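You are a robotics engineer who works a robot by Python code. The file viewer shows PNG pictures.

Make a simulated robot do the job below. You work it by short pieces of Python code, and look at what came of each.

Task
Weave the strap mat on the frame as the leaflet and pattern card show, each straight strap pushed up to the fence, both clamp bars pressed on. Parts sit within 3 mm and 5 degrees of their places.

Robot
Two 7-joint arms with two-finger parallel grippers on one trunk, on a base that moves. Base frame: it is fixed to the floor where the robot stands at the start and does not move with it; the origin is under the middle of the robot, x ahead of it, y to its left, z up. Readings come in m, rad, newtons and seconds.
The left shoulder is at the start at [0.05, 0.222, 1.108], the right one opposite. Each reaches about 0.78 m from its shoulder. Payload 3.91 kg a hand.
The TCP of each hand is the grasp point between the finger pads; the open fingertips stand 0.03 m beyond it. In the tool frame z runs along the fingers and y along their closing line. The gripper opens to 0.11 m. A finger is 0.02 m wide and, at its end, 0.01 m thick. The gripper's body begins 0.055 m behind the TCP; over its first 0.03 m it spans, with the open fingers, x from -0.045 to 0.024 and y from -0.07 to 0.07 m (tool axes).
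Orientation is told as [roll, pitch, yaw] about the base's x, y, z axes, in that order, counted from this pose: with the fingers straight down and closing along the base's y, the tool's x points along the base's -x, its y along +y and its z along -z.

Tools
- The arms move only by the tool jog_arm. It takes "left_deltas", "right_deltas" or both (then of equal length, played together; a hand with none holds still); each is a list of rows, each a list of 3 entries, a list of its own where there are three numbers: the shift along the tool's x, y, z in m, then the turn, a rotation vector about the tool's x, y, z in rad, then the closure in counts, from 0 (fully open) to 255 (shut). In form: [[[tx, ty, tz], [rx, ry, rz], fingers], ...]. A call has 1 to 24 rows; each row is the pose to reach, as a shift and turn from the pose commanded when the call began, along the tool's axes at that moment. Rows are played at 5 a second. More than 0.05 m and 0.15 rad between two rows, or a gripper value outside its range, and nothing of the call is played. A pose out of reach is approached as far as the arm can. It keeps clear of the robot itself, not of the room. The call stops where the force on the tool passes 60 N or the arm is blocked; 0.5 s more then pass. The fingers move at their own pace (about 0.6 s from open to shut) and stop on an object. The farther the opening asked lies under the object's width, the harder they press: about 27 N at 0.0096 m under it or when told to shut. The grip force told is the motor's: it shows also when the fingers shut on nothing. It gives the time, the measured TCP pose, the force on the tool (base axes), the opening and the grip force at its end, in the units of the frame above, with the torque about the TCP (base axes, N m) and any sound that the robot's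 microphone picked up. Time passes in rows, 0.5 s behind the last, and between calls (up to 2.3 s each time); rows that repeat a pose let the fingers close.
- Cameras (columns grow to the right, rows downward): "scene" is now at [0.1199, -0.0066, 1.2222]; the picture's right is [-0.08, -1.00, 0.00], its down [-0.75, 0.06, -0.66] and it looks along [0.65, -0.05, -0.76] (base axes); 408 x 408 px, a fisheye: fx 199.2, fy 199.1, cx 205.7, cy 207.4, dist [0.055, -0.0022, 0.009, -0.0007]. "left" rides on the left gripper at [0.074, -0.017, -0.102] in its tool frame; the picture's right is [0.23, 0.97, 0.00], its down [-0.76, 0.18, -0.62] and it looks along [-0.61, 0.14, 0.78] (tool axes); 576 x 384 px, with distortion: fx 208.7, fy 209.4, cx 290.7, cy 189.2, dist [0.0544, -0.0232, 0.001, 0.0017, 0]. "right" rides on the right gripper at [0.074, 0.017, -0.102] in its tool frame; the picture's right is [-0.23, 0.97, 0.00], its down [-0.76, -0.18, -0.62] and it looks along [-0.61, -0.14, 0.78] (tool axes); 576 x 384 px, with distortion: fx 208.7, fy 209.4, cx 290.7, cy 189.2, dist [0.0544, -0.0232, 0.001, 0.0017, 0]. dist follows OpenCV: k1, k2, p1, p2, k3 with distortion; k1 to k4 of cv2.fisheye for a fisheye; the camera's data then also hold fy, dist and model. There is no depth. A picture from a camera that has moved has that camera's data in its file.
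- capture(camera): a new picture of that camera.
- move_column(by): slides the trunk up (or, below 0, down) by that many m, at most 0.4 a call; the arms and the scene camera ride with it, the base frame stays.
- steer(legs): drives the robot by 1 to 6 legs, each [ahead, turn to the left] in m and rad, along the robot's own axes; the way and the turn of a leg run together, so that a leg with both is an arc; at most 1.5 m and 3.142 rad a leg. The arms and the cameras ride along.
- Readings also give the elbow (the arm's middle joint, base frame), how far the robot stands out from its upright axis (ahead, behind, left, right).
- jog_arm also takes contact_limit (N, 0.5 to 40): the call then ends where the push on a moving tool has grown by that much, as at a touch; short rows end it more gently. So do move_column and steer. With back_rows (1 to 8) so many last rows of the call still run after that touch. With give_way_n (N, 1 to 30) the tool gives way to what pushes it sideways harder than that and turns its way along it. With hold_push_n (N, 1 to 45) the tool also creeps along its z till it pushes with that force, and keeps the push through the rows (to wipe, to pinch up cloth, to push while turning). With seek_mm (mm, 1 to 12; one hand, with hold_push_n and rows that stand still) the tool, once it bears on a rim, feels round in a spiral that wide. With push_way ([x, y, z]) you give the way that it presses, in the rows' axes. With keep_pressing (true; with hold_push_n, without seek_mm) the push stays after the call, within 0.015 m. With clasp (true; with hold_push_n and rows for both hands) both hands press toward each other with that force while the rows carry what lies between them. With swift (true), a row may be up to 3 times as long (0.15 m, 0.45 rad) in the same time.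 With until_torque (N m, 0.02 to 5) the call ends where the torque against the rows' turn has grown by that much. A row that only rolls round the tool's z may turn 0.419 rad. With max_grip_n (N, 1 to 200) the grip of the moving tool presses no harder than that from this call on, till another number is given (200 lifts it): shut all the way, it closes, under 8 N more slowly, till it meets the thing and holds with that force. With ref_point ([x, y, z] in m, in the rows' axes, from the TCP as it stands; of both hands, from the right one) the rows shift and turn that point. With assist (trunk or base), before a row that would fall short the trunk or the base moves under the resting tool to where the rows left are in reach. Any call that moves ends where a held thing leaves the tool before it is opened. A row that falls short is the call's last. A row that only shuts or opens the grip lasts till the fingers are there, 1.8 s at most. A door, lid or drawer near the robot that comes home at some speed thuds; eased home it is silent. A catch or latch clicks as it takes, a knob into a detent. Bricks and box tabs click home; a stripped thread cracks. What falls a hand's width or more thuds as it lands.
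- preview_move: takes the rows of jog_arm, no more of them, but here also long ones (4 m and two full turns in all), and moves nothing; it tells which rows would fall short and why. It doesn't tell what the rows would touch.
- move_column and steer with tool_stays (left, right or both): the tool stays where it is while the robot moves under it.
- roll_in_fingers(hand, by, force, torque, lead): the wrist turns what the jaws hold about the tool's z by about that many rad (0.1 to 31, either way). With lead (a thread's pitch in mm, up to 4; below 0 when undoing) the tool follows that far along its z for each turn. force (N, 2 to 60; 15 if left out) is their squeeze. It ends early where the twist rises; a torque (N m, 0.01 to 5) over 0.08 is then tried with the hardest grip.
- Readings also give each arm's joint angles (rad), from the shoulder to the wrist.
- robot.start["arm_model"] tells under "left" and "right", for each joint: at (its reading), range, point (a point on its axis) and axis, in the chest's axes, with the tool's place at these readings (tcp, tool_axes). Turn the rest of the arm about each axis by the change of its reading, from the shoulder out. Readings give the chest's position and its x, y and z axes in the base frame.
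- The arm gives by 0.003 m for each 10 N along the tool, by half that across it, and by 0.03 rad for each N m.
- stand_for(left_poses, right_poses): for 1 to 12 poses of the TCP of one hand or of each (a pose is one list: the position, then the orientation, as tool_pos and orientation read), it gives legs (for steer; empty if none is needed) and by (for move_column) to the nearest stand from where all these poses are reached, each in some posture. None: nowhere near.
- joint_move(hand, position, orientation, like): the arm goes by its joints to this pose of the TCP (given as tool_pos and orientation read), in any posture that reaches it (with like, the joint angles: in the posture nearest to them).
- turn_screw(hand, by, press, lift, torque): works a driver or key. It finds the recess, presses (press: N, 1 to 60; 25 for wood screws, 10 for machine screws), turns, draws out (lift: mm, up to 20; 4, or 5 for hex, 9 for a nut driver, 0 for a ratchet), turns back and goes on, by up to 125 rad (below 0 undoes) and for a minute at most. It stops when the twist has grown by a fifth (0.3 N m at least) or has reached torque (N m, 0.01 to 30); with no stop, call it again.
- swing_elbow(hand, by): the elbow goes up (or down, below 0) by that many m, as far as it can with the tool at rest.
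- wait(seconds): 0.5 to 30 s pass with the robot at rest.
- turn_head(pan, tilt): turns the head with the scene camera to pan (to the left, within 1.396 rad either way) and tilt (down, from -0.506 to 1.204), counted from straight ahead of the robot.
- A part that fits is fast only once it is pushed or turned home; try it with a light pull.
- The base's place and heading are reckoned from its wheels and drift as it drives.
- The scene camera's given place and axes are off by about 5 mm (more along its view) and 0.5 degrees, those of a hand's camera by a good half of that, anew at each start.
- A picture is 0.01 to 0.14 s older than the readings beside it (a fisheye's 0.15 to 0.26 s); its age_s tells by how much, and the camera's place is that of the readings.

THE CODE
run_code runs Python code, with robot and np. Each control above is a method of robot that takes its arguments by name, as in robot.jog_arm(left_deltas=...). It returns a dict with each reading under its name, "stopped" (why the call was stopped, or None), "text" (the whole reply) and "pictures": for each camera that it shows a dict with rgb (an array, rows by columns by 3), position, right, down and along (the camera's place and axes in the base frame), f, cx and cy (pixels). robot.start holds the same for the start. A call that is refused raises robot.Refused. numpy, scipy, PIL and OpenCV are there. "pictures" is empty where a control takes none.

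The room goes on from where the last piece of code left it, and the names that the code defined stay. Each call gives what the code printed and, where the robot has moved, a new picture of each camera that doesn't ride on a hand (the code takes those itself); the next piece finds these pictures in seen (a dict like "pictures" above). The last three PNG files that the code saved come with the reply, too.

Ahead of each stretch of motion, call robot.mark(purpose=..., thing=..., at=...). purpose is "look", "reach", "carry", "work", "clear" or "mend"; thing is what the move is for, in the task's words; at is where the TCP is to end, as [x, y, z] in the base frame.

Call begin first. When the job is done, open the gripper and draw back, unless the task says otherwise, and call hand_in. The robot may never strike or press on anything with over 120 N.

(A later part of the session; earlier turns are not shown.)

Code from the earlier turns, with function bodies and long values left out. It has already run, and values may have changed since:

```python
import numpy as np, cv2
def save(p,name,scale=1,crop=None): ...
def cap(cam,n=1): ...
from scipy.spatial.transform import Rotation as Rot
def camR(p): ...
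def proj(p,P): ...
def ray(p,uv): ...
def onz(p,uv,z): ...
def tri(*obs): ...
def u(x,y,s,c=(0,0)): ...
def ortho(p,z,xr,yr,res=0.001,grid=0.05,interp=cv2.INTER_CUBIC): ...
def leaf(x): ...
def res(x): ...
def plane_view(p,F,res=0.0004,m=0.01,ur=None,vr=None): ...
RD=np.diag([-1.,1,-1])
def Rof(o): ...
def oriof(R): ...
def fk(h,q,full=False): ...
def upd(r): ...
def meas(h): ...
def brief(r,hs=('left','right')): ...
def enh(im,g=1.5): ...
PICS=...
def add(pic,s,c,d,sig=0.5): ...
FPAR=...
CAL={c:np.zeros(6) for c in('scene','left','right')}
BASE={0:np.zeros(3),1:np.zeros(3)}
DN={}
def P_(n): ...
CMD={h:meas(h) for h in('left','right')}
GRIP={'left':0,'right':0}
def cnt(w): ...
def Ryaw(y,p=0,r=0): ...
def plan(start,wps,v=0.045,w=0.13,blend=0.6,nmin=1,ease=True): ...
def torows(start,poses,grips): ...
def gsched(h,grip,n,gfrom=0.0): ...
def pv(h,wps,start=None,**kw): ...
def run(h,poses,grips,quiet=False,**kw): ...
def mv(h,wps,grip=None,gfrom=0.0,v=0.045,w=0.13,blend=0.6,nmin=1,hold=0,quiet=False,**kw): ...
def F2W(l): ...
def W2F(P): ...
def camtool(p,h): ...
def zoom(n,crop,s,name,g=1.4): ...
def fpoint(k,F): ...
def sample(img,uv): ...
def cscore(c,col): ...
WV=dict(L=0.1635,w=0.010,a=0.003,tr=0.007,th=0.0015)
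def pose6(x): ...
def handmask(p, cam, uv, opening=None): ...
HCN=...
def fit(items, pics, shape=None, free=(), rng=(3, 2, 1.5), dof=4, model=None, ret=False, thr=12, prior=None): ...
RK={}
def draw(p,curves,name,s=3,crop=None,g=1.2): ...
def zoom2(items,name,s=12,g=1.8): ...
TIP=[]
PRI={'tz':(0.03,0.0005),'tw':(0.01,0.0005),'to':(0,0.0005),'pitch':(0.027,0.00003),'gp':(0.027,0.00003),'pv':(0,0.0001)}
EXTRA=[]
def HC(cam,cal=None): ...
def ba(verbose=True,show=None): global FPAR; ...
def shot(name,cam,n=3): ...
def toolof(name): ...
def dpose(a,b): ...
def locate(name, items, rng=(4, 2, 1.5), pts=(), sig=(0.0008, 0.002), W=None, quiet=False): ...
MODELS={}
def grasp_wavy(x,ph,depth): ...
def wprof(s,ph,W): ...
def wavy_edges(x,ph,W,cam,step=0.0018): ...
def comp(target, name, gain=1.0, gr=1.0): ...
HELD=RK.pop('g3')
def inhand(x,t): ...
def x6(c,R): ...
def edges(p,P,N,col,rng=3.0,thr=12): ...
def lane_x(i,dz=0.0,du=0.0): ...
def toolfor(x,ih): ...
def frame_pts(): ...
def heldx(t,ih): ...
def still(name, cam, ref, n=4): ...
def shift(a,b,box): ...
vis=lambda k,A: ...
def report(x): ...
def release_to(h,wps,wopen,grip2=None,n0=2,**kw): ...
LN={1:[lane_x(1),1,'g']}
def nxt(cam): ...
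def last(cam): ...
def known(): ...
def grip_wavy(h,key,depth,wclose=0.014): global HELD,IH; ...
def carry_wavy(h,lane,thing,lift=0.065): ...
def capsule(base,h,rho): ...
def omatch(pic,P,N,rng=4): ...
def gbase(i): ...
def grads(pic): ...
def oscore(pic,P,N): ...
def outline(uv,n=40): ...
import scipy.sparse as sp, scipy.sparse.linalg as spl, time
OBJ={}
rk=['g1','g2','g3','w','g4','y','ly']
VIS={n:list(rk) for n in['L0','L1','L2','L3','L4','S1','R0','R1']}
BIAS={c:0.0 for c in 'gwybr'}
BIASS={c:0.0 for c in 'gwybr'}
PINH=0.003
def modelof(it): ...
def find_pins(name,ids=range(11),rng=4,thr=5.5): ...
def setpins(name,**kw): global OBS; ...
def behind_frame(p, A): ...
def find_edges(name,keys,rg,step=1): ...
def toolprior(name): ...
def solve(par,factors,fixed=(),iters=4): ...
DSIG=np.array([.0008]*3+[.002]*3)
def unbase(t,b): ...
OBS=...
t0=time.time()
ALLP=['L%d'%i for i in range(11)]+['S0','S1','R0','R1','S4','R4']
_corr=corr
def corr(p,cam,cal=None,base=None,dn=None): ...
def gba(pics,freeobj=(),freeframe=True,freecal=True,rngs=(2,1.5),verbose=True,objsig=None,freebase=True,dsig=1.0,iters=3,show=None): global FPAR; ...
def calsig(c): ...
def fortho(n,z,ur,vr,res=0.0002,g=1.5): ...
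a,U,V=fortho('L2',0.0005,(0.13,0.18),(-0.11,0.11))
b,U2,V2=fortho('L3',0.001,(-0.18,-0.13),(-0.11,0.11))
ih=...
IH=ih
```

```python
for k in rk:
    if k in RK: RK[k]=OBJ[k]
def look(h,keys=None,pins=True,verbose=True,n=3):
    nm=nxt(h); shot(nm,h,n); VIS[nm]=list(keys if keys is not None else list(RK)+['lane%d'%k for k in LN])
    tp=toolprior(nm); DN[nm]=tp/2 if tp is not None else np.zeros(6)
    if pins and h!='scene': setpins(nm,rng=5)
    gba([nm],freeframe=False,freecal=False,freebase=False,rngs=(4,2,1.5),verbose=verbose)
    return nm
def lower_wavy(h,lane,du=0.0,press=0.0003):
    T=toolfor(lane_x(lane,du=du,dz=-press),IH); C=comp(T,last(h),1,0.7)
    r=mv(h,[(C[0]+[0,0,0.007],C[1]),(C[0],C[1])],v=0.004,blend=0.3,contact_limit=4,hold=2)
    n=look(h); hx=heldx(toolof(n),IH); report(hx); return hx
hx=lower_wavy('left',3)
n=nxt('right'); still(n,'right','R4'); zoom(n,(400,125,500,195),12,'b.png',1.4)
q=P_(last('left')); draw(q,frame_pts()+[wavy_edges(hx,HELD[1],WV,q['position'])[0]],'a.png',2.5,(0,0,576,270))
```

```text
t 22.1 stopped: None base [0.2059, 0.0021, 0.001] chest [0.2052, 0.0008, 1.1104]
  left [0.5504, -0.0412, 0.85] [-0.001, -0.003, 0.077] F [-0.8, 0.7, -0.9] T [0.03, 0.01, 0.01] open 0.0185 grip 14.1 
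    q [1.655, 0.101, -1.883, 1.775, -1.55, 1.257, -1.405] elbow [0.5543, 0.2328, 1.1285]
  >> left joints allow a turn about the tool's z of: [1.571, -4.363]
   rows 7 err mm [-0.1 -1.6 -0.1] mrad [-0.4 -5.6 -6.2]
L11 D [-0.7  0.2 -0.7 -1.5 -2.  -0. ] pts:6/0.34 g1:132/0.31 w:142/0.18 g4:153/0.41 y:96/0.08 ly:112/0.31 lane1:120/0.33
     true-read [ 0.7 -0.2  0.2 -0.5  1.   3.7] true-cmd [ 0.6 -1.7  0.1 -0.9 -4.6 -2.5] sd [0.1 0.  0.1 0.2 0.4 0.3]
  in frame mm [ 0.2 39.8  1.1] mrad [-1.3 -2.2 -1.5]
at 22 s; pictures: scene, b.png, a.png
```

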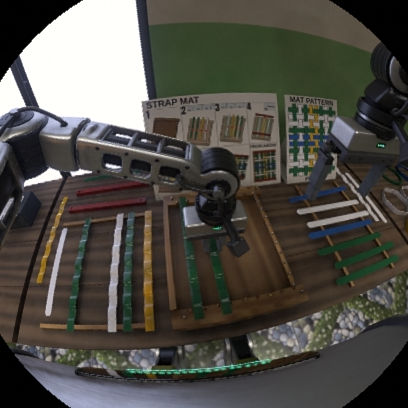

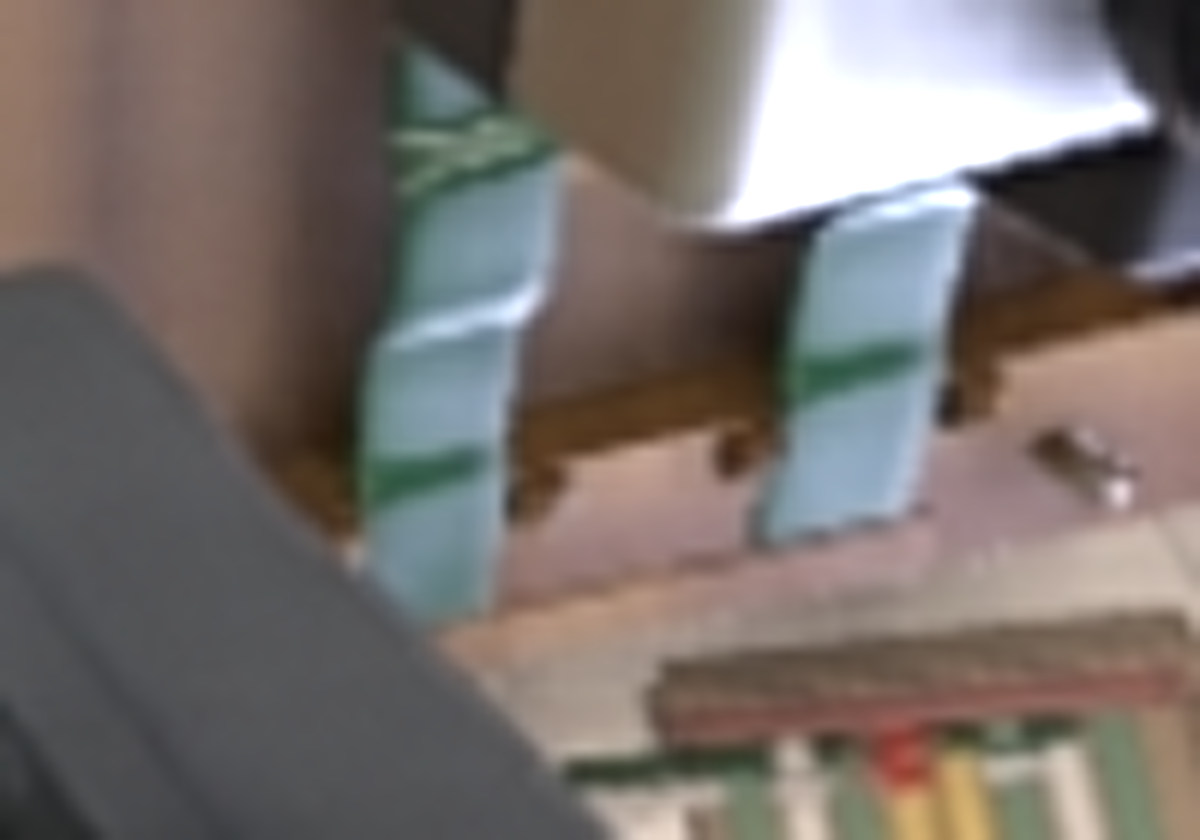

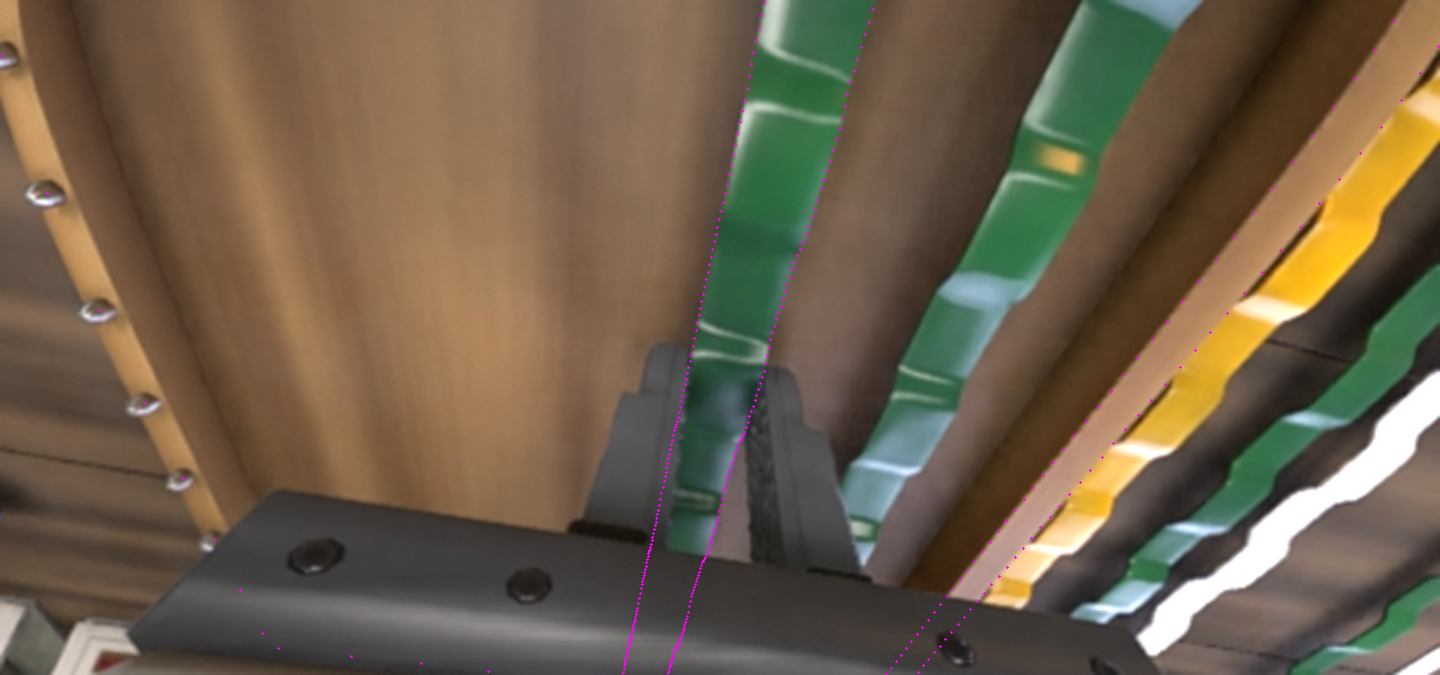

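```python
def fvec(du,dv,dz): 
    c,s=np.cos(FPAR['yaw']),np.sin(FPAR['yaw']); return np.array([c*du-s*dv,s*du+c*dv,dz])
c0=CMD['left']
r=mv('left',[(c0[0]+fvec(-0.0002,0.0006,-0.0013),c0[1])],v=0.004,hold=3)
n=look('left'); hx=heldx(toolof(n),IH); report(hx)
n=nxt('right'); still(n,'right','R4'); zoom(n,(400,125,500,195),12,'b.png',1.4)
```

```text
t 23.0 stopped: None base [0.2059, 0.0021, 0.001] chest [0.2053, 0.0007, 1.1104]
  left [0.5499, -0.0399, 0.8493] [-0.001, -0.005, 0.079] F [1.3, -0.4, 1.6] T [-0.03, -0.01, 0.06] open 0.0185 grip 13.3 
    q [1.655, 0.105, -1.885, 1.78, -1.553, 1.255, -1.4] elbow [0.5543, 0.2328, 1.1285]
  >> left joints allow a turn about the tool's z of: [1.571, -4.363]
   rows 4 err mm [-0.3 -0.9  0.5] mrad [-0.2 -7.6 -4.2]
L12 D [-1.1  0.4 -0.8 -0.7 -3.3  0.9] pts:6/0.39 g1:132/0.29 w:141/0.20 g4:153/0.45 y:96/0.08 ly:112/0.32 lane1:118/0.47
     true-read [ 0.7 -0.6  0.3 -0.9  1.4  2.8] true-cmd [ 0.4 -1.4  0.9 -1.1 -6.2 -1.4] sd [0.1 0.  0.1 0.2 0.4 0.3]
  in frame mm [-0.3 40.7  0.6] mrad [-0.2 -3.8 -1.9]
at 23 s; pictures: scene, b.png
```

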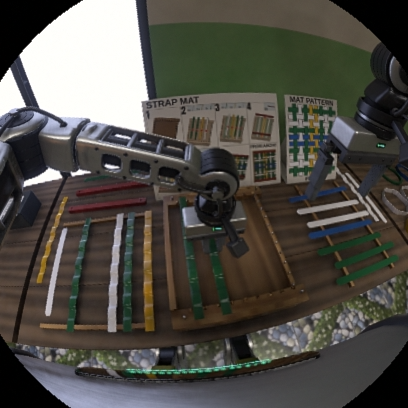

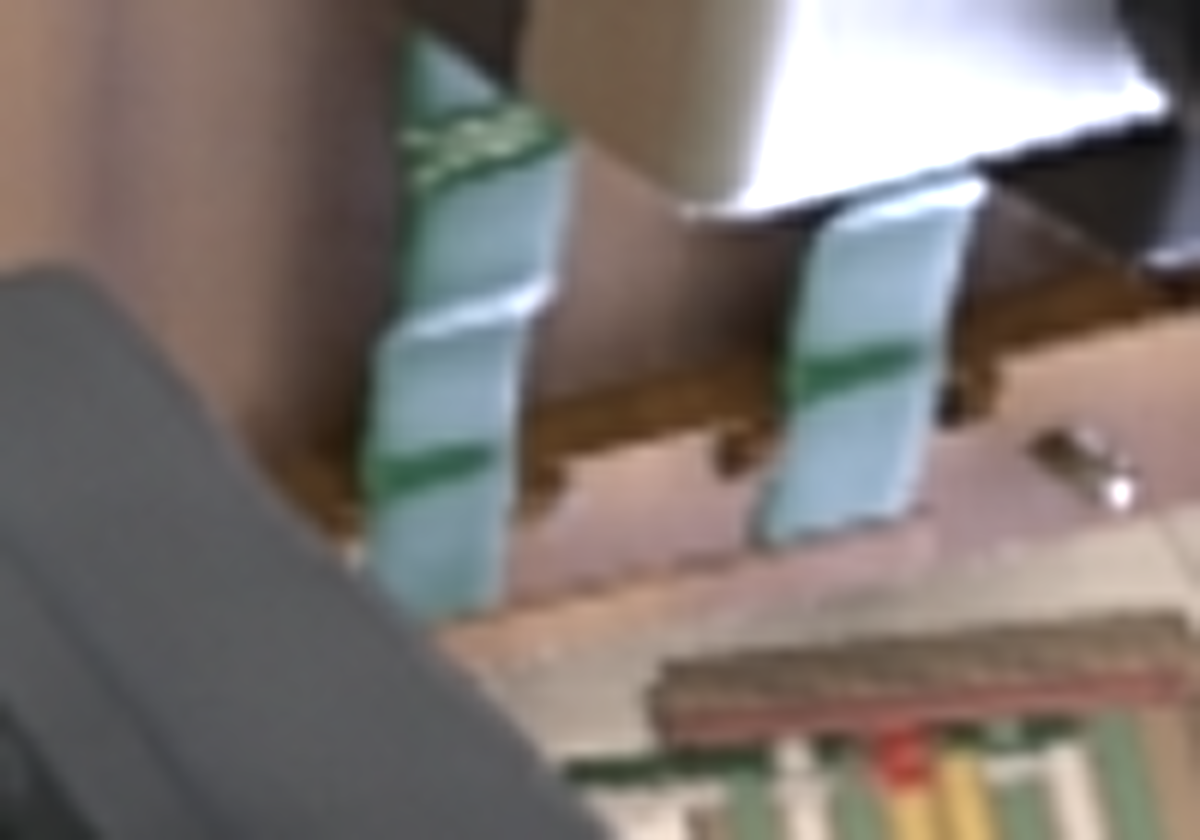

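```python
LN[3]=OBJ['lane3']=[lane_x(3),1,'g']
c0=CMD['left']
robot.mark(purpose='look',thing='front ends of the laid straps',at=[0.455,-0.035,0.882])
r=release_to('left',[(c0[0]+[0,0,0.025],c0[1],0.02),(np.array([0.455,-0.035,0.882]),Ryaw(0.078))],0.026,blend=0.5)
n=look('left'); save(PICS[n][0],'a.png',2); zoom(n,(250,0,450,110),7,'b.png',1.5)
n=nxt('right'); still(n,'right','R4'); zoom(n,(400,125,500,195),12,'c.png',1.4)
```

```text
t 25.1 stopped: None base [0.2059, 0.0021, 0.001] chest [0.2052, 0.0008, 1.1102]
  left [0.456, -0.0359, 0.8824] [0.001, -0.006, 0.079] F [-0.1, 0.1, 0.6] T [0.0, -0.03, 0.0] open 0.0256 grip 0.1 
    q [1.745, 0.065, -1.831, 2.096, -1.546, 1.272, -1.054] elbow [0.5518, 0.2219, 1.1571]
  >> left joints allow a turn about the tool's z of: [1.92, -4.014]
   rows 7 err mm [ 1.  -0.9  0.4] mrad [ 1.5 -5.9  1. ]
L13 D [-0.4 -0.3 -0.5 -2.8  0.1 -0.1] pts:8/0.15 g1:161/0.07 w:200/0.17 g4:198/0.37 y:197/0.11 ly:165/0.14 lane1:80/0.43 lane3:118/0.07
     true-read [-1.5 -0.1 -0.3 -2.7  0.8  3.6] true-cmd [-0.5 -1.   0.1 -1.2 -5.1  4.6] sd [0.1 0.  0.1 0.2 0.5 0.2]
at 25 s; pictures: scene, a.png, b.png, c.png
```

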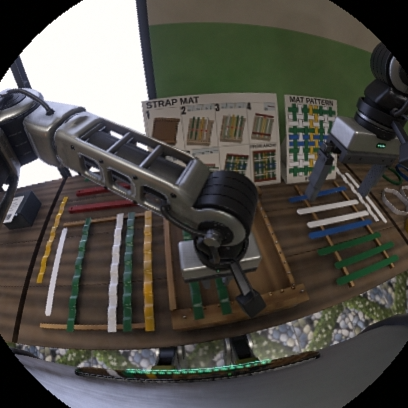

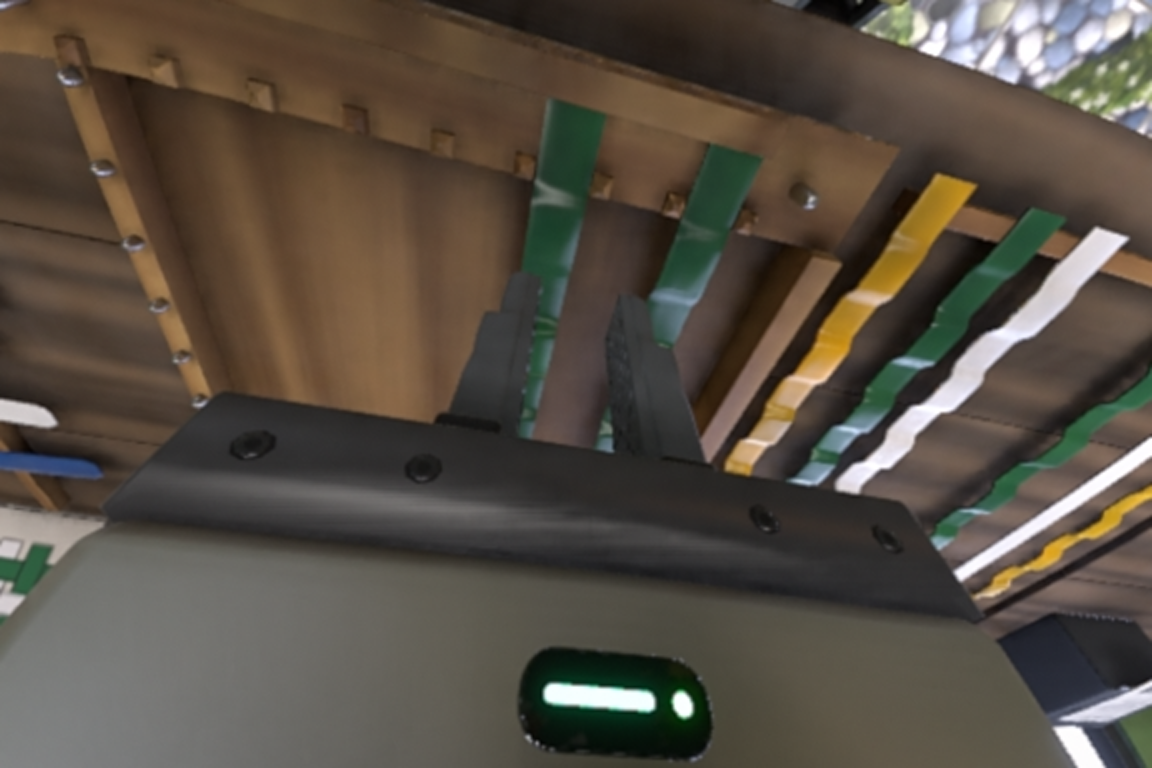

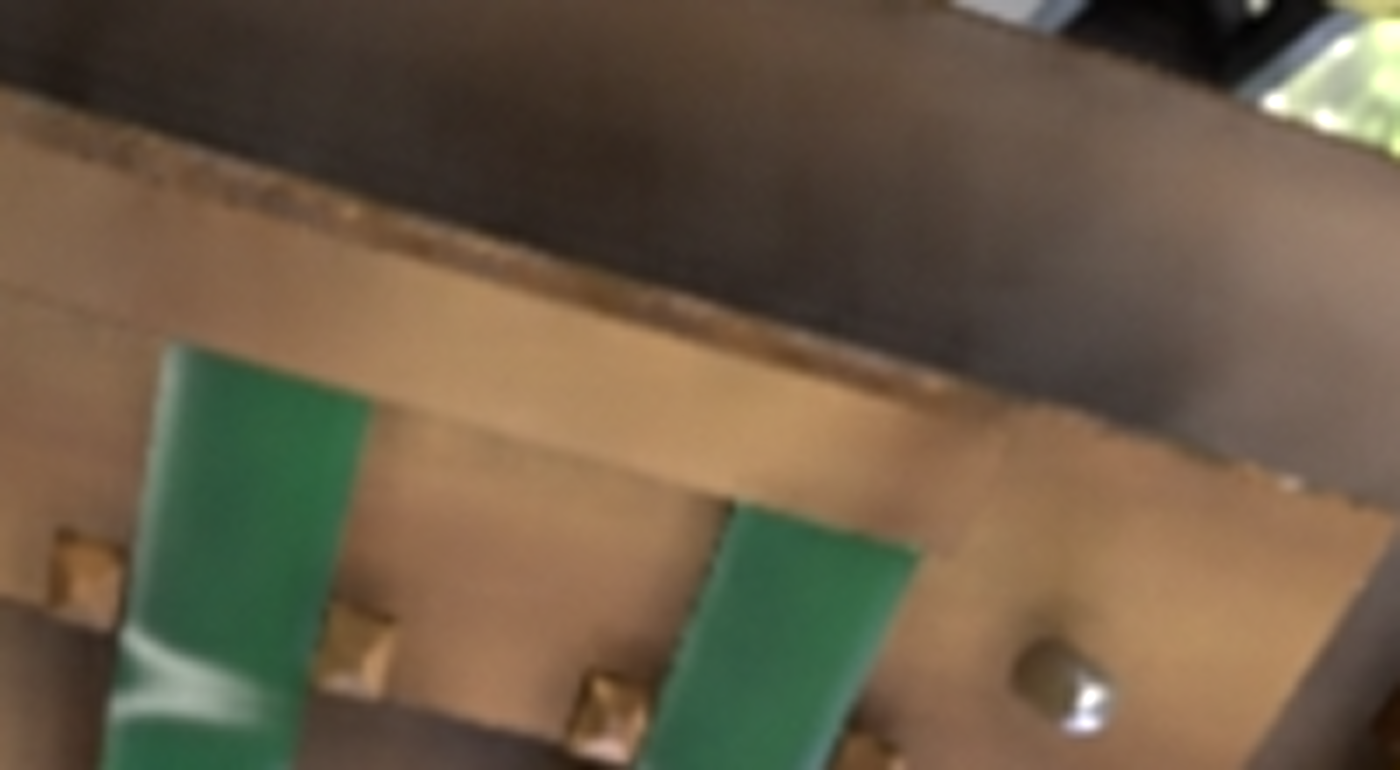

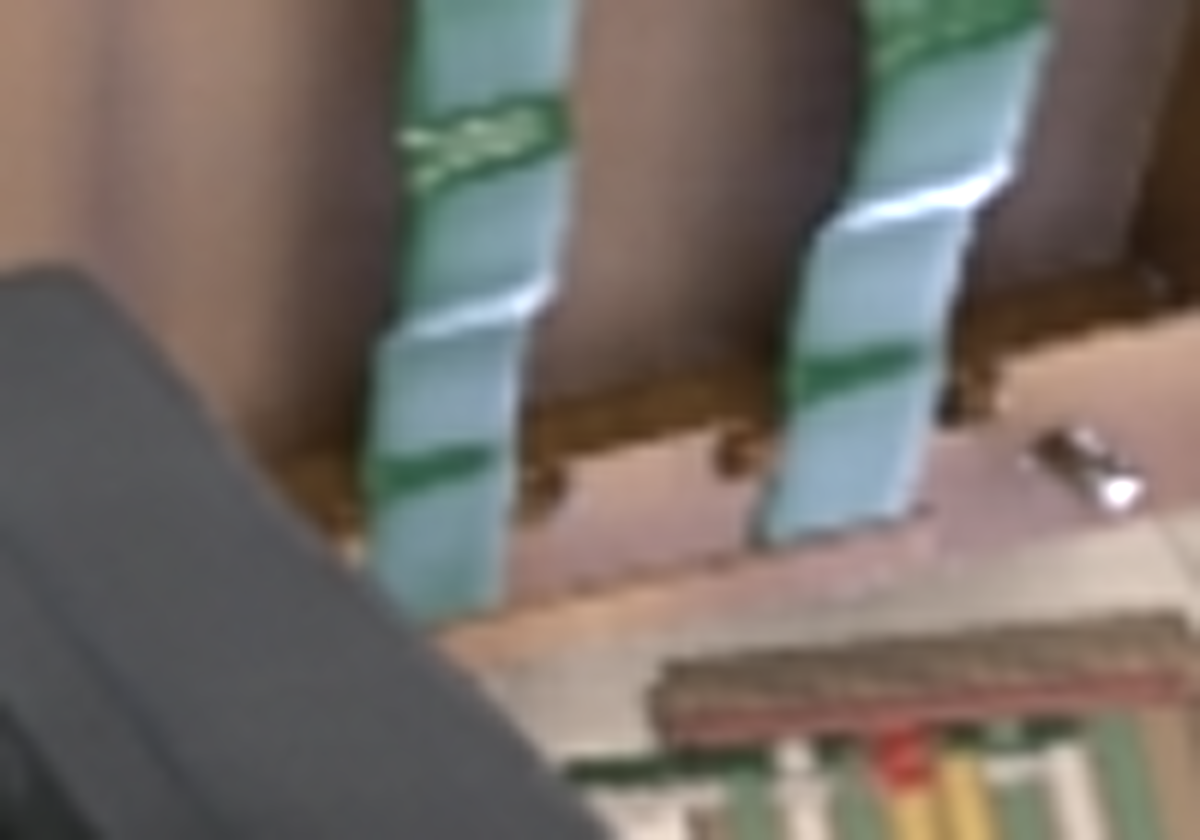

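```python
add('L13',7,(250,0),{'f3':(88,578),'f2':(356,652),'f1':(612,716),'FL':(1088,702),'FL0':(1047,672),'cFL':(1392,514),'lFL':(951,559)})
add('L13',2,(0,0),{'f4':(442,143),'f5':(355,120),'f6':(261,96),'f7':(164,72),'feFo':(841,262),'feFi':(810,255)},0.7)
ALLP+=['L11','L12','L13']
LS=[0.002,0.002,0.002,0.02,0.02,0.0005]
sd=gba(ALLP,rk+['lane1','lane3'],objsig={'lane1':LS,'lane3':LS},rngs=(2,1.5),show=['L13'])
b,U2,V2=fortho('L13',0.001,(-0.18,-0.13),(-0.0,0.13),0.0001)
for v0,v1 in[(0.0,0.015),(0.015,0.027),(0.033,0.048),(0.054,0.066),(0.066,0.08),(0.087,0.102)]:
    pr=b[:,(V2>v0)&(V2<v1)].mean(1); m=(U2<-0.161)&(U2>-0.167); g=np.linalg.norm(np.gradient(pr,axis=0),axis=1); print(v0,v1,'edge',round(U2[m][g[m].argmax()],4),'darkest',round(U2[m][pr.sum(1)[m].argmin()],4))
save(np.clip(b,0,255).astype(np.uint8),'a.png')
```

```text
x=0.5676(0.5) y=-0.0798(0.2) yaw=0.0806(0.9) z=0.8210(0.8) pitch=0.0270(0.0) gp=0.0270(0.0) gv=-0.1121(0.2) gz=0.0013(0.3) pu=0.1431(0.1) pz=0.0023(0.3) pv=-0.0001(0.1) cu=0.1565(0.1) cv=0.1224(0.2) cz=0.0103(0.4) ri=0.1393(0.1) ro=0.1761(0.2) vl=0.1477(0.2) vr=0.1357(0.3) li=0.1641(0.2) lv=0.1078(0.3) lz=0.0008(0.5) fi=0.1360(0.3) fz=0.0083(0.4) flz=-0.0131(0.7) gi=-0.1070(0.6) tz=0.0299(0.5) tw=0.0097(0.1) to=-0.0001(0.3)
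scene [-0.2 -0.8  3.7  0.8  1.4  6.7 -0.  -0.  -0.   0.  -0.  -0.   0.   0. ] 
   sd [0.8 0.9 1.1 1.8 1.8 1.8 0.1 0.  0.1 0.1 0.1 0.1 0.  0. ]
left [ 1.3  1.   5.2  0.5  7.  -2.  -0.   0.  -0.   0.   0.   0.  -0.   0. ] 
   sd [0.2 0.3 0.8 0.5 0.8 0.8 0.1 0.  0.1 0.1 0.1 0.  0.  0. ]
right [ 3.2 -2.4 -0.2 -2.4 -0.6  1.6  0.  -0.  -0.   0.   0.   0.  -0.   0. ] 
   sd [0.2 0.4 0.9 1.3 1.2 1.1 0.1 0.  0.1 0.1 0.1 0.1 0.  0. ]
bias {'g': -0.02, 'w': 0.05, 'y': -0.0, 'b': 0.0, 'r': 0.0} {'g': 0.01, 'w': 0.09, 'y': 0.03, 'b': 0.0, 'r': 0.0}
L13 D [-0.4 -0.2 -0.6 -2.4  0.  -0.8] pts:34/0.54 g1:161/0.07 w:200/0.15 g4:198/0.36 y:197/0.10 ly:165/0.23 lane1:80/0.14 lane3:119/0.07
     true-read [-1.5  0.  -0.4 -2.2  0.7  2.9] true-cmd [-0.5 -0.9  0.  -0.7 -5.2  3.9] sd [0.2 0.2 0.2 0.5 0.6 0.5]
g1 [ 0.5316  0.3074  0.7901  0.0768 -0.0005 -0.0004] frame [ -4.8 388.8 -30.8] [-3.8 -0.5 -0.4] sd [0.5 0.2 0.8 1.  0.4 0.5]
g2 [0.5343 0.2722 0.7903 0.0778 0.0002 0.0002] frame [ -4.9 353.6 -30.7] [-2.7  0.2  0.2] sd [0.5 0.2 0.8 1.  0.4 0.5]
g3 [0.5371 0.2372 0.7904 0.0781 0.0004 0.    ] frame [ -4.9 318.4 -30.6] [-2.4  0.4  0. ] sd [0.5 0.2 0.8 1.  0.4 0.5]
w [ 0.5399  0.2021  0.7904  0.0784  0.0001 -0.0001] frame [ -4.9 283.2 -30.6] [-2.1  0.1 -0.1] sd [0.5 0.2 0.8 1.  0.3 0.5]
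g4 [0.5427 0.1672 0.7901 0.0788 0.0006 0.0006] frame [ -4.9 248.2 -30.8] [-1.8  0.6  0.6] sd [0.5 0.2 0.8 0.9 0.3 0.5]
y [ 0.5446  0.1173  0.7901  0.0715 -0.0003 -0.0009] frame [ -7.1 198.3 -30.9] [-9.1 -0.3 -0.9] sd [0.4 0.2 0.8 0.9 0.3 0.5]
ly [ 0.6479  0.4489  0.7806  0.0745 -0.0003 -0.0005] frame [122.6 520.5 -40.3] [-6.1 -0.3 -0.5] sd [0.6 0.3 0.8 1.3 0.4 0.5]
lane1 [ 0.5597  0.0146  0.8222  0.0786  0.0025 -0.0002] frame [-0.3 94.8  1.2] [-1.9  2.5 -0.2] sd [0.4 0.2 0.8 1.2 1.6 0.5]
lane3 [ 0.5646 -0.0394  0.8209  0.0799 -0.0114 -0.    ] frame [ 0.2 40.5 -0.1] [ -0.6 -11.4  -0. ] sd [ 0.5  0.3  1.6  1.7 12.   0.5]
0.0 0.015 edge -0.164 darkest -0.1632
0.015 0.027 edge -0.1643 darkest -0.1637
0.033 0.048 edge -0.1638 darkest -0.1627
0.054 0.066 edge -0.1639 darkest -0.1631
0.066 0.08 edge -0.1639 darkest -0.1631
0.087 0.102 edge -0.1637 darkest -0.1627
at 25 s; pictures: a.png
```

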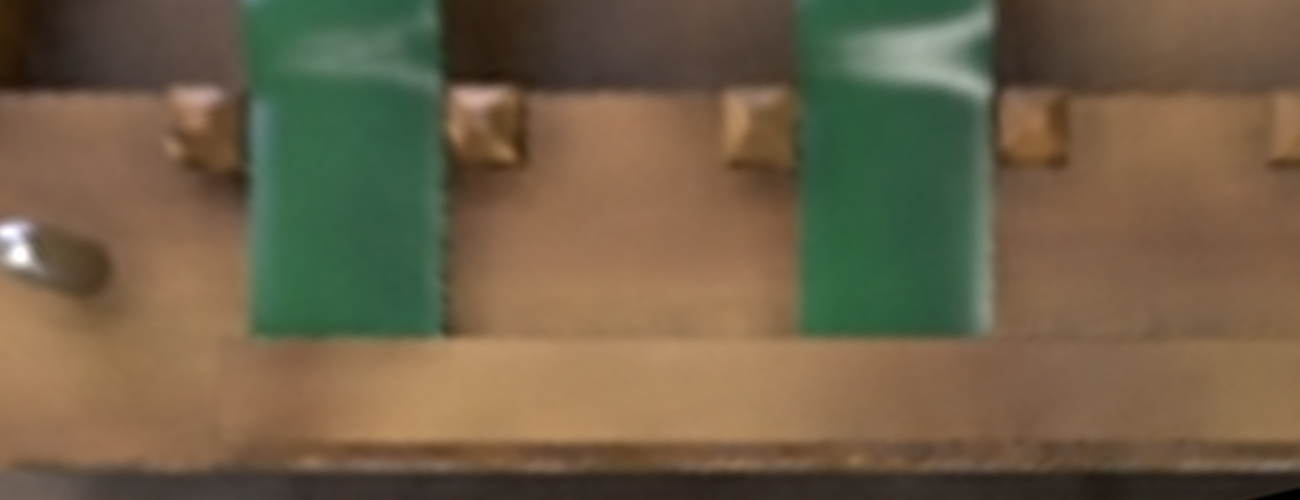

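```python
OBJ['lane3'][0]=lane_x(3,du=-0.0002)
G=grasp_wavy(RK['y'][0],1,0.005)
robot.mark(purpose='reach',thing='yellow wavy strap for lane 5',at=G[0].tolist())
r=mv('left',[(np.array([*G[0][:2],0.882]),G[1]),(G[0]+[0,0,0.028],G[1],0.03)],blend=0.5)
n=look('left'); ALLP.append(n)
sd=gba(['L10','L11','L12','L13',n,'S4','R4'],['lane1','lane3'],freeframe=False,freecal=False,objsig={'lane1':LS,'lane3':LS},rngs=(2,1.5),show=[])
save(PICS[n][0],'a.png',2)
```

```text
t 26.8 stopped: None base [0.2059, 0.0021, 0.001] chest [0.2064, 0.0002, 1.1095]
  left [0.5297, 0.1147, 0.8462] [-0.003, -0.003, 0.07] F [0.4, 0.2, 0.2] T [0.01, 0.01, -0.01] open 0.0256 grip 0.0 
    q [1.726, 0.635, -2.021, 2.197, -1.682, 1.206, -1.513] elbow [0.5053, 0.3826, 1.139]
  >> left joints allow a turn about the tool's z of: [1.396, -4.538]
   rows 6 err mm [-1.4 -1.6  1. ] mrad [-2.8 -3.2 -1.5]
L14 D [-0.7 -0.2  0.1 -1.9 -2.  -0.4] g1:155/0.38 w:160/0.19 g4:115/0.39 y:134/0.16 ly:140/0.31 lane1:90/2.33 lane3:87/0.46
     true-read [ 0.2  1.1 -0.5  0.1 -0.1  1.1] true-cmd [-1.1 -0.5  0.5 -2.7 -3.3 -0.4] sd [0.1 0.  0.  0.2 0.4 0.3]
lane1 [ 0.5596  0.0143  0.8226  0.0787  0.0035 -0.0001] frame [-0.4 94.5  1.7] [-1.9  3.5 -0.1] sd [0.1 0.1 0.1 0.5 0.8 0.5]
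lane3 [ 0.5644 -0.0395  0.8213  0.0802 -0.0037  0.    ] frame [ 0.  40.4  0.4] [-0.3 -3.7  0. ] sd [0.1 0.1 0.2 1.  1.4 0.5]
at 27 s; pictures: scene, a.png
```

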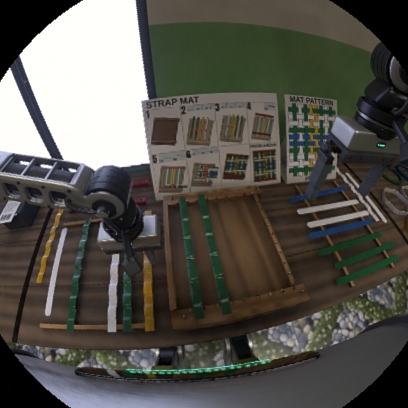

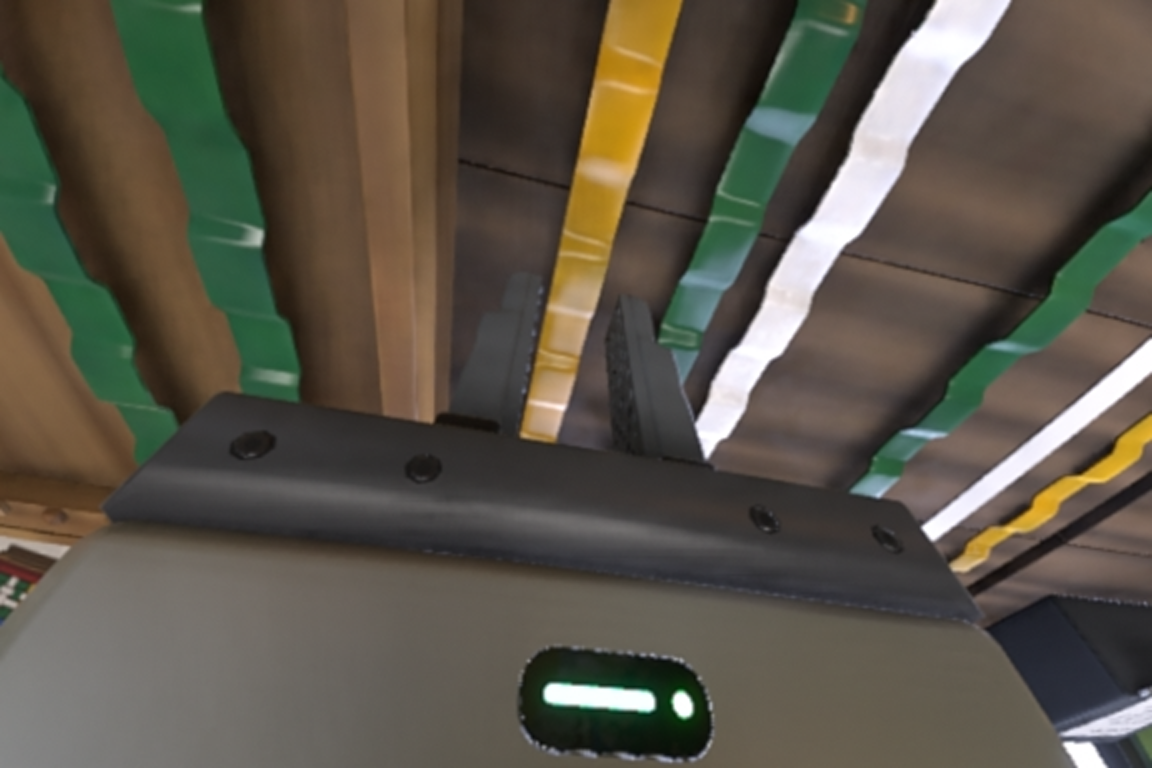

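```python
def grip_wavy(h,key,depth,wclose=0.014,G=None,ks=None):
    global HELD,IH
    G=G or grasp_wavy(OBJ[key][0],OBJ[key][1],depth); C=comp(G,last(h),1,0.6)
    poses=plan(CMD[h],[C],v=0.015,blend=0.4)
    r=run(h,poses+[C]*3,[GRIP[h]]*(len(poses)+1)+[cnt(wclose)]*2)
    HELD=OBJ[key]; RK.pop(key,None); n=look(h,ks); t=toolof(n); print('aim',dpose(t,G))
    X2,_=fit({'h':HELD},[n],dof=[1,3],rng=(3,2,1.5)); print('moved',np.round((X2['h']-HELD[0])*1000,1))
    x=X2['h'].copy(); x[4:]=0
    IH=inhand(x,t); print('in hand',IH[0],Rot.from_matrix(RD.T@IH[1]).as_rotvec()); return r
def carry_wavy(h,lane,thing,lift=0.065,hover=0.014):
    T=toolfor(lane_x(lane),IH); robot.mark(purpose='carry',thing=thing,at=T[0].tolist()); c0=CMD[h]
    T=(T[0]-OFFS[h],T[1])
    r=mv(h,[(c0[0]+[0,0,lift],c0[1],0.03),(T[0]+[0,0,0.04],T[1]),(T[0]+[0,0,hover],T[1],0.02)],blend=0.5)
    n=look(h); hx=heldx(toolof(n),IH); report(hx); q=P_(n)
    draw(q,frame_pts()+[wavy_edges(hx,HELD[1],WV,q['position'])[0]],'a.png',2.5,(0,0,576,270)); return hx
OFFS={'left':np.array([0.0004,-0.0012,0]),'right':np.zeros(3)}
r=grip_wavy('left','y',0.005)
assert 0.017<r['left_opening']<0.021
hx=carry_wavy('left',5,'yellow wavy strap to lane 5')
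sd=gba(['L10','L11','L12','L13','L14',last('left'),'S4','R4'],['lane1','lane3'],freeframe=False,freecal=False,objsig={'lane1':LS,'lane3':LS},rngs=(2,1.5),show=[])
report(heldx(toolof(last('left')),IH))
```

```text
t 28.5 stopped: None base [0.2059, 0.0021, 0.001] chest [0.2064, 0.0002, 1.1094]
  left [0.5324, 0.1167, 0.8164] [-0.003, -0.003, 0.07] F [-0.6, 0.1, -0.2] T [0.01, 0.0, -0.01] open 0.0185 grip 13.0 
    q [1.66, 0.618, -2.058, 2.157, -1.763, 1.168, -1.508] elbow [0.5077, 0.3771, 1.1217]
  >> left joints allow a turn about the tool's z of: [1.396, -4.538]
   rows 6 err mm [ 0.4 -0.2 -0.3] mrad [-4.3 -4.7 -1.5]
L15 D [-0.1  1.1  0.3  0.2 -1.1 -0.1] g1:110/0.40 w:157/0.50 g4:109/0.43 ly:108/0.31 lane1:75/0.61 lane3:36/0.57
     true-read [-0.3 -0.2 -0.   0.1  0.9  1.6] true-cmd [ 0.1 -0.4 -0.3 -4.2 -3.8  0.1] sd [0.1 0.  0.  0.2 0.4 0.3]
aim [ 1.1  0.1 -0.9 -2.7 -2.3  0.1]
fit: {'L15': (84, 0.19)} {}
moved [ 0.  -0.1  0.  -0.2  0.   0. ]
in hand [-0.0124 -0.0001  0.0263] [ 0.0028  0.0021 -0.0003]
t 30.9 stopped: None base [0.2059, 0.0021, 0.001] chest [0.2067, 0.0005, 1.1066]
  left [0.5569, -0.0944, 0.8624] [-0.005, -0.004, 0.081] F [0.3, 0.1, -0.5] T [-0.03, -0.01, 0.02] open 0.0185 grip 14.2 
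    q [1.669, -0.061, -1.847, 1.593, -1.48, 1.285, -1.431] elbow [0.5507, 0.1858, 1.1292]
  >> left joints allow a turn about the tool's z of: [1.571, -4.538]
   rows 10 err mm [ 1.  -1.5  0.5] mrad [-2.  -2.1  0.1]
L16 D [ 1.5 -1.2  0.2 -1.6  0.1  3.1] pts:8/2.13 g1:113/0.29 w:144/0.18 g4:148/0.36 ly:120/0.25 lane1:182/0.50 lane3:121/0.49
     true-read [ 0.5 -0.1 -0.6  0.4  1.9  2.1] true-cmd [ 1.5 -1.7 -0.1 -1.7 -0.1  2.2] sd [0.1 0.1 0.1 0.3 0.5 0.3]
  in frame mm [  1.  -14.1  14.5] mrad [ 2.2 -0.  -1.7]
lane1 [ 0.5596  0.0143  0.8227  0.0783  0.004  -0.0002] frame [-0.4 94.4  1.7] [-2.2  4.  -0.2] sd [0.1 0.1 0.1 0.5 0.7 0.5]
lane3 [ 0.5642 -0.0393  0.8217  0.081  -0.0018 -0.0001] frame [-0.1 40.7  0.7] [ 0.4 -1.8 -0.1] sd [0.1 0.1 0.1 0.6 1.1 0.5]
  in frame mm [  1.  -13.6  14.1] mrad [ 1.6 -0.9 -1.4]
at 31 s; pictures: scene, a.png
```

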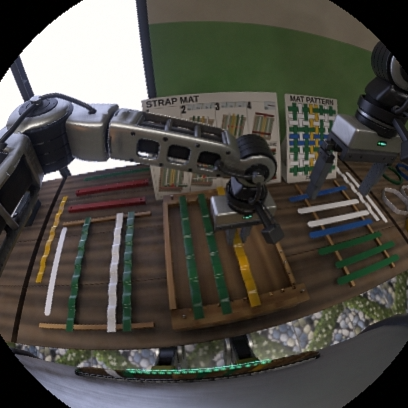

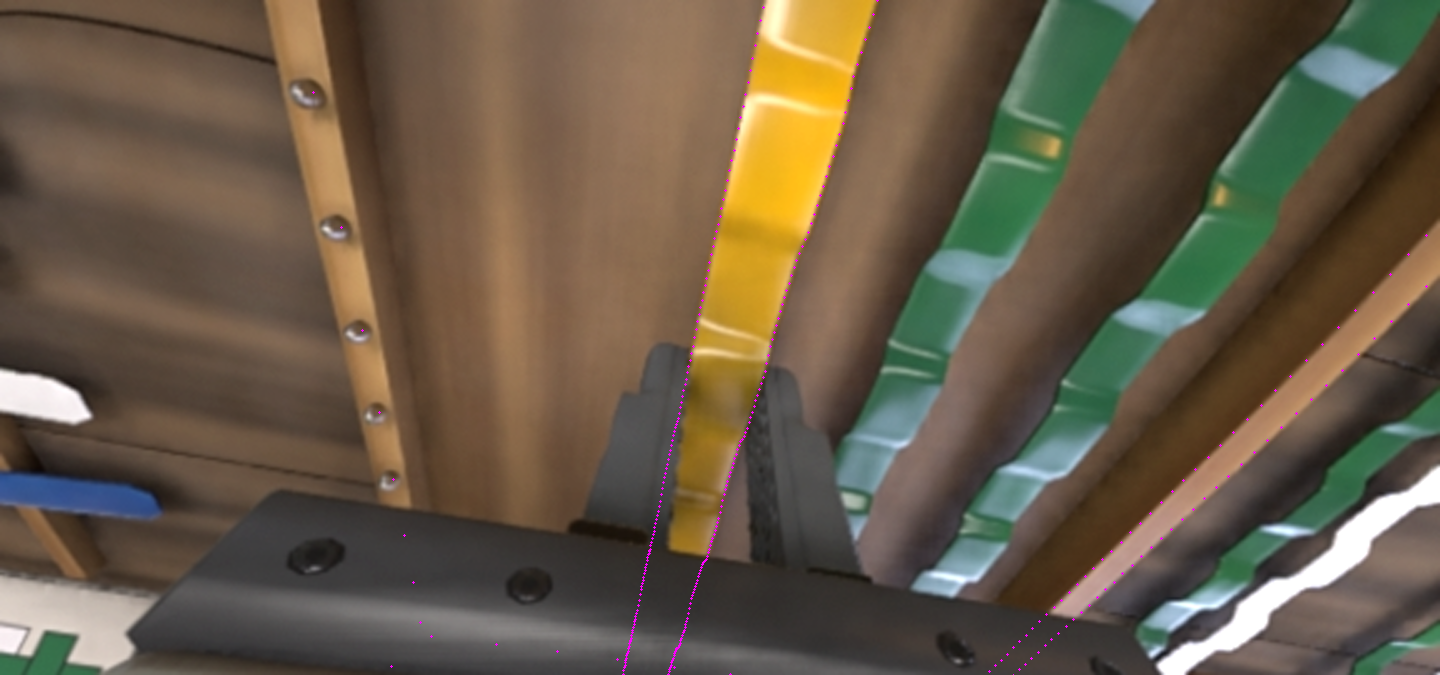

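```python
ALLP+=['L15','L16']
sd=gba(ALLP,rk+['lane1','lane3'],objsig={'lane1':LS,'lane3':LS},rngs=(2,1.5),show=['L10','L12','L15','L16'])
X2,_=fit({'h':OBJ['y']},['L15'],dof=[1,3]); x=X2['h']; x[4:]=0; IH=inhand(x,toolof('L15')); print(IH[0]); report(heldx(toolof('L16'),IH))
p=P_('L16'); print([(o[1],np.round(proj(p,fpoint(o[1],FPAR))-o[2],2)) for o in OBS if o[0]=='L16'])
```

```text
x=0.5676(0.4) y=-0.0798(0.2) yaw=0.0802(0.9) z=0.8208(0.8) pitch=0.0270(0.0) gp=0.0270(0.0) gv=-0.1122(0.2) gz=0.0013(0.3) pu=0.1431(0.1) pz=0.0023(0.3) pv=-0.0001(0.1) cu=0.1566(0.1) cv=0.1225(0.2) cz=0.0103(0.4) ri=0.1393(0.1) ro=0.1762(0.2) vl=0.1478(0.2) vr=0.1358(0.3) li=0.1641(0.2) lv=0.1078(0.3) lz=0.0009(0.5) fi=0.1360(0.3) fz=0.0083(0.4) flz=-0.0131(0.7) gi=-0.1070(0.6) tz=0.0299(0.5) tw=0.0097(0.1) to=-0.0001(0.3)
scene [-0.1 -1.3  3.5 -0.   1.4  7.1 -0.  -0.  -0.   0.  -0.  -0.   0.   0. ] 
   sd [0.8 0.9 1.1 1.8 1.8 1.8 0.1 0.  0.1 0.1 0.1 0.1 0.  0. ]
left [ 1.3  1.   5.4  0.6  6.9 -1.9 -0.   0.  -0.   0.   0.  -0.  -0.   0. ] 
   sd [0.2 0.3 0.8 0.5 0.7 0.8 0.1 0.  0.1 0.1 0.1 0.  0.  0. ]
right [ 3.2 -2.3 -0.1 -1.8 -0.6  1.8  0.  -0.   0.  -0.   0.   0.  -0.   0. ] 
   sd [0.2 0.4 0.9 1.3 1.2 1.1 0.1 0.  0.1 0.1 0.1 0.1 0.  0. ]
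bias {'g': -0.04, 'w': 0.03, 'y': -0.01, 'b': 0.0, 'r': 0.0} {'g': 0.01, 'w': 0.09, 'y': 0.04, 'b': 0.0, 'r': 0.0}
L10 D [-0.  -0.4  0.3 -1.1 -0.6  0.1] pts:8/0.25 g1:145/0.29 w:157/0.14 g4:184/0.41 y:187/0.13 ly:140/0.28 lane1:121/0.38
     true-read [ 0.3  0.4 -1.2  0.6  0.8  2.8] true-cmd [ 0.5 -1.1 -0.7  1.2 -3.2 -2.3] sd [0.2 0.2 0.2 0.4 0.6 0.4]
L12 D [-1.1  0.4 -0.8 -0.1 -3.1  0.3] pts:6/0.19 g1:132/0.26 w:141/0.16 g4:153/0.44 y:96/0.07 ly:112/0.31 lane1:118/0.44
     true-read [ 0.7 -0.6  0.4 -0.3  1.6  2.2] true-cmd [ 0.4 -1.4  0.9 -0.5 -6.  -2. ] sd [0.2 0.2 0.2 0.4 0.6 0.5]
L15 D [-0.1  1.   0.4  0.3 -0.7 -0.3] g1:110/0.36 w:157/0.41 g4:110/0.43 ly:108/0.29 lane1:75/0.54 lane3:35/0.58
     true-read [-0.3 -0.3  0.1  0.2  1.3  1.4] true-cmd [ 0.  -0.5 -0.3 -4.2 -3.5 -0.1] sd [0.2 0.2 0.2 0.4 0.6 0.5]
L16 D [ 1.2 -0.8 -0.3 -1.2 -1.   2.4] pts:8/0.38 g1:113/0.25 w:144/0.15 g4:148/0.34 ly:120/0.26 lane1:182/0.33 lane3:121/0.37
     true-read [ 0.3  0.3 -1.   0.7  0.8  1.4] true-cmd [ 1.3 -1.3 -0.5 -1.3 -1.2  1.5] sd [0.2 0.2 0.2 0.5 0.6 0.5]
g1 [ 0.5317  0.3074  0.7901  0.0761 -0.0003 -0.0005] frame [ -4.8 388.8 -30.7] [-4.1 -0.3 -0.5] sd [0.5 0.2 0.7 1.  0.4 0.5]
g2 [0.5344 0.2723 0.7902 0.0772 0.0002 0.0003] frame [ -4.9 353.6 -30.6] [-3.   0.2  0.3] sd [0.5 0.2 0.7 1.  0.4 0.5]
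g3 [0.5372 0.2372 0.7903 0.0776 0.0004 0.0001] frame [ -4.9 318.5 -30.5] [-2.6  0.4  0.1] sd [0.5 0.2 0.7 1.  0.4 0.5]
w [ 0.54    0.2022  0.7903  0.0778 -0.0001 -0.0003] frame [ -4.9 283.3 -30.5] [-2.4 -0.1 -0.3] sd [0.4 0.2 0.7 0.9 0.3 0.5]
g4 [0.5428 0.1672 0.79   0.0783 0.0005 0.0006] frame [ -5.  248.3 -30.8] [-1.9  0.5  0.6] sd [0.4 0.2 0.7 0.9 0.3 0.5]
y [ 0.5446  0.1174  0.7899  0.0711 -0.0003 -0.0008] frame [ -7.2 198.4 -30.9] [-9.1 -0.3 -0.8] sd [0.4 0.2 0.7 0.9 0.3 0.5]
ly [ 0.6481  0.4488  0.7806  0.0739 -0.0004 -0.0006] frame [122.6 520.5 -40.2] [-6.3 -0.4 -0.6] sd [0.5 0.3 0.8 1.3 0.4 0.5]
lane1 [0.5596 0.0142 0.8226 0.0778 0.0036 0.    ] frame [-0.5 94.4  1.8] [-2.4  3.6  0. ] sd [0.4 0.2 0.7 0.9 0.7 0.5]
lane3 [ 0.5642 -0.0392  0.8215  0.0809 -0.0021 -0.0002] frame [-0.1 40.7  0.7] [ 0.7 -2.1 -0.2] sd [0.4 0.2 0.7 1.  0.9 0.5]
fit: {'L15': (84, 0.18)} {}
[-0.0125 -0.      0.0266]
  in frame mm [  1.  -13.6  14.1] mrad [ 1.7 -1.5 -1.5]
[('g3', array([ 0.24, -0.01])), ('g4', array([ 0.07, -0.14])), ('g5', array([ 0.21, -0.19])), ('g6', array([0.12, 0.02]))]
at 31 s; pictures: none, as the robot has not moved
```

```python
hx=lower_wavy('left',5,press=0.0008)
```

```text
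t 32.7 stopped: stopped in row 6 (left hand): the force on the tool changed by as much as was asked; the commanded pose now lies on the row's line, as far along as the tool got base [0.2059, 0.0021, 0.001] chest [0.2067, 0.0005, 1.1065]
  left [0.555, -0.0939, 0.849] [-0.004, -0.004, 0.081] F [0.1, -0.8, 0.9] T [-0.01, 0.04, -0.01] open 0.0185 grip 13.5 
    q [1.646, -0.068, -1.868, 1.587, -1.501, 1.265, -1.428] elbow [0.5536, 0.1831, 1.1239]
  >> left joints allow a turn about the tool's z of: [1.571, -4.712]
  >> stopped in row 6 (left hand): the force on the tool changed by as much as was asked; the commanded pose now lies on the row's line, as far along as the tool got
   rows 7 err mm [0. 0. 0.] mrad [0. 0. 0.]
L17 D [ 0.6 -1.7 -0.3 -1.1 -0.9  1.3] pts:8/0.25 g1:103/0.26 w:133/0.13 g4:134/0.26 ly:100/0.25 lane1:162/0.30 lane3:117/0.38
     true-read [ 1.  -0.4 -0.1 -0.   1.7  0.8] true-cmd [ 1.  -0.4 -0.1 -0.   1.7  0.8] sd [0.1 0.  0.1 0.2 0.5 0.3]
  in frame mm [ -0.2 -13.6   1.6] mrad [ 1.1 -0.6 -1.2]
at 33 s; pictures: scene
```

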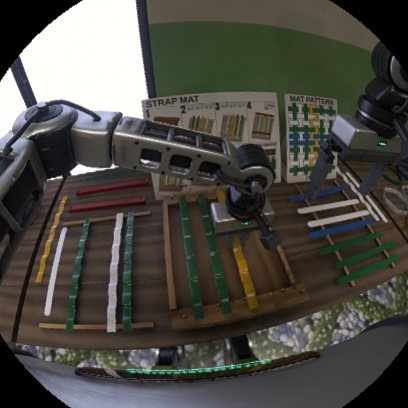

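```python
def nudge(h,du,dv,dz,hold=3):
    c0=CMD[h]; r=mv(h,[(c0[0]+fvec(du,dv,dz),c0[1])],v=0.004,hold=hold)
    n=look(h); hx=heldx(toolof(n),IH); report(hx); return hx
hx=nudge('left',0.0005,0,-0.0013)
X2,_=fit({'h':[hx,1,'y']},[last('left')],dof=[0,1,3]); report(X2['h'])
```

```text
t 33.6 stopped: None base [0.2059, 0.0021, 0.001] chest [0.2066, 0.0005, 1.1066]
  left [0.555, -0.0939, 0.849] [-0.005, -0.004, 0.081] F [0.5, -0.5, 2.2] T [0.02, 0.03, -0.03] open 0.0185 grip 13.5 
    q [1.646, -0.068, -1.868, 1.587, -1.501, 1.265, -1.428] elbow [0.5536, 0.1831, 1.1239]
  >> left joints allow a turn about the tool's z of: [1.571, -4.712]
   rows 4 err mm [-0.5 -0.   1.3] mrad [-1.  -0.1 -0. ]
L18 D [ 0.7 -1.7 -0.3 -1.1 -1.   1.4] pts:8/0.27 g1:103/0.24 w:133/0.11 g4:133/0.32 ly:100/0.25 lane1:162/0.36 lane3:117/0.33
     true-read [ 1.  -0.3 -0.1  0.6  1.5  0.9] true-cmd [ 0.5 -0.4  1.2 -0.4  1.4  0.9] sd [0.1 0.  0.1 0.2 0.5 0.3]
  in frame mm [ -0.2 -13.6   1.6] mrad [ 1.2 -0.8 -1.6]
fit: {'L18': (84, 0.22)} {}
  in frame mm [ -0.7 -13.6   1.6] mrad [-2.6 -0.8 -1.6]
at 34 s; pictures: scene
```

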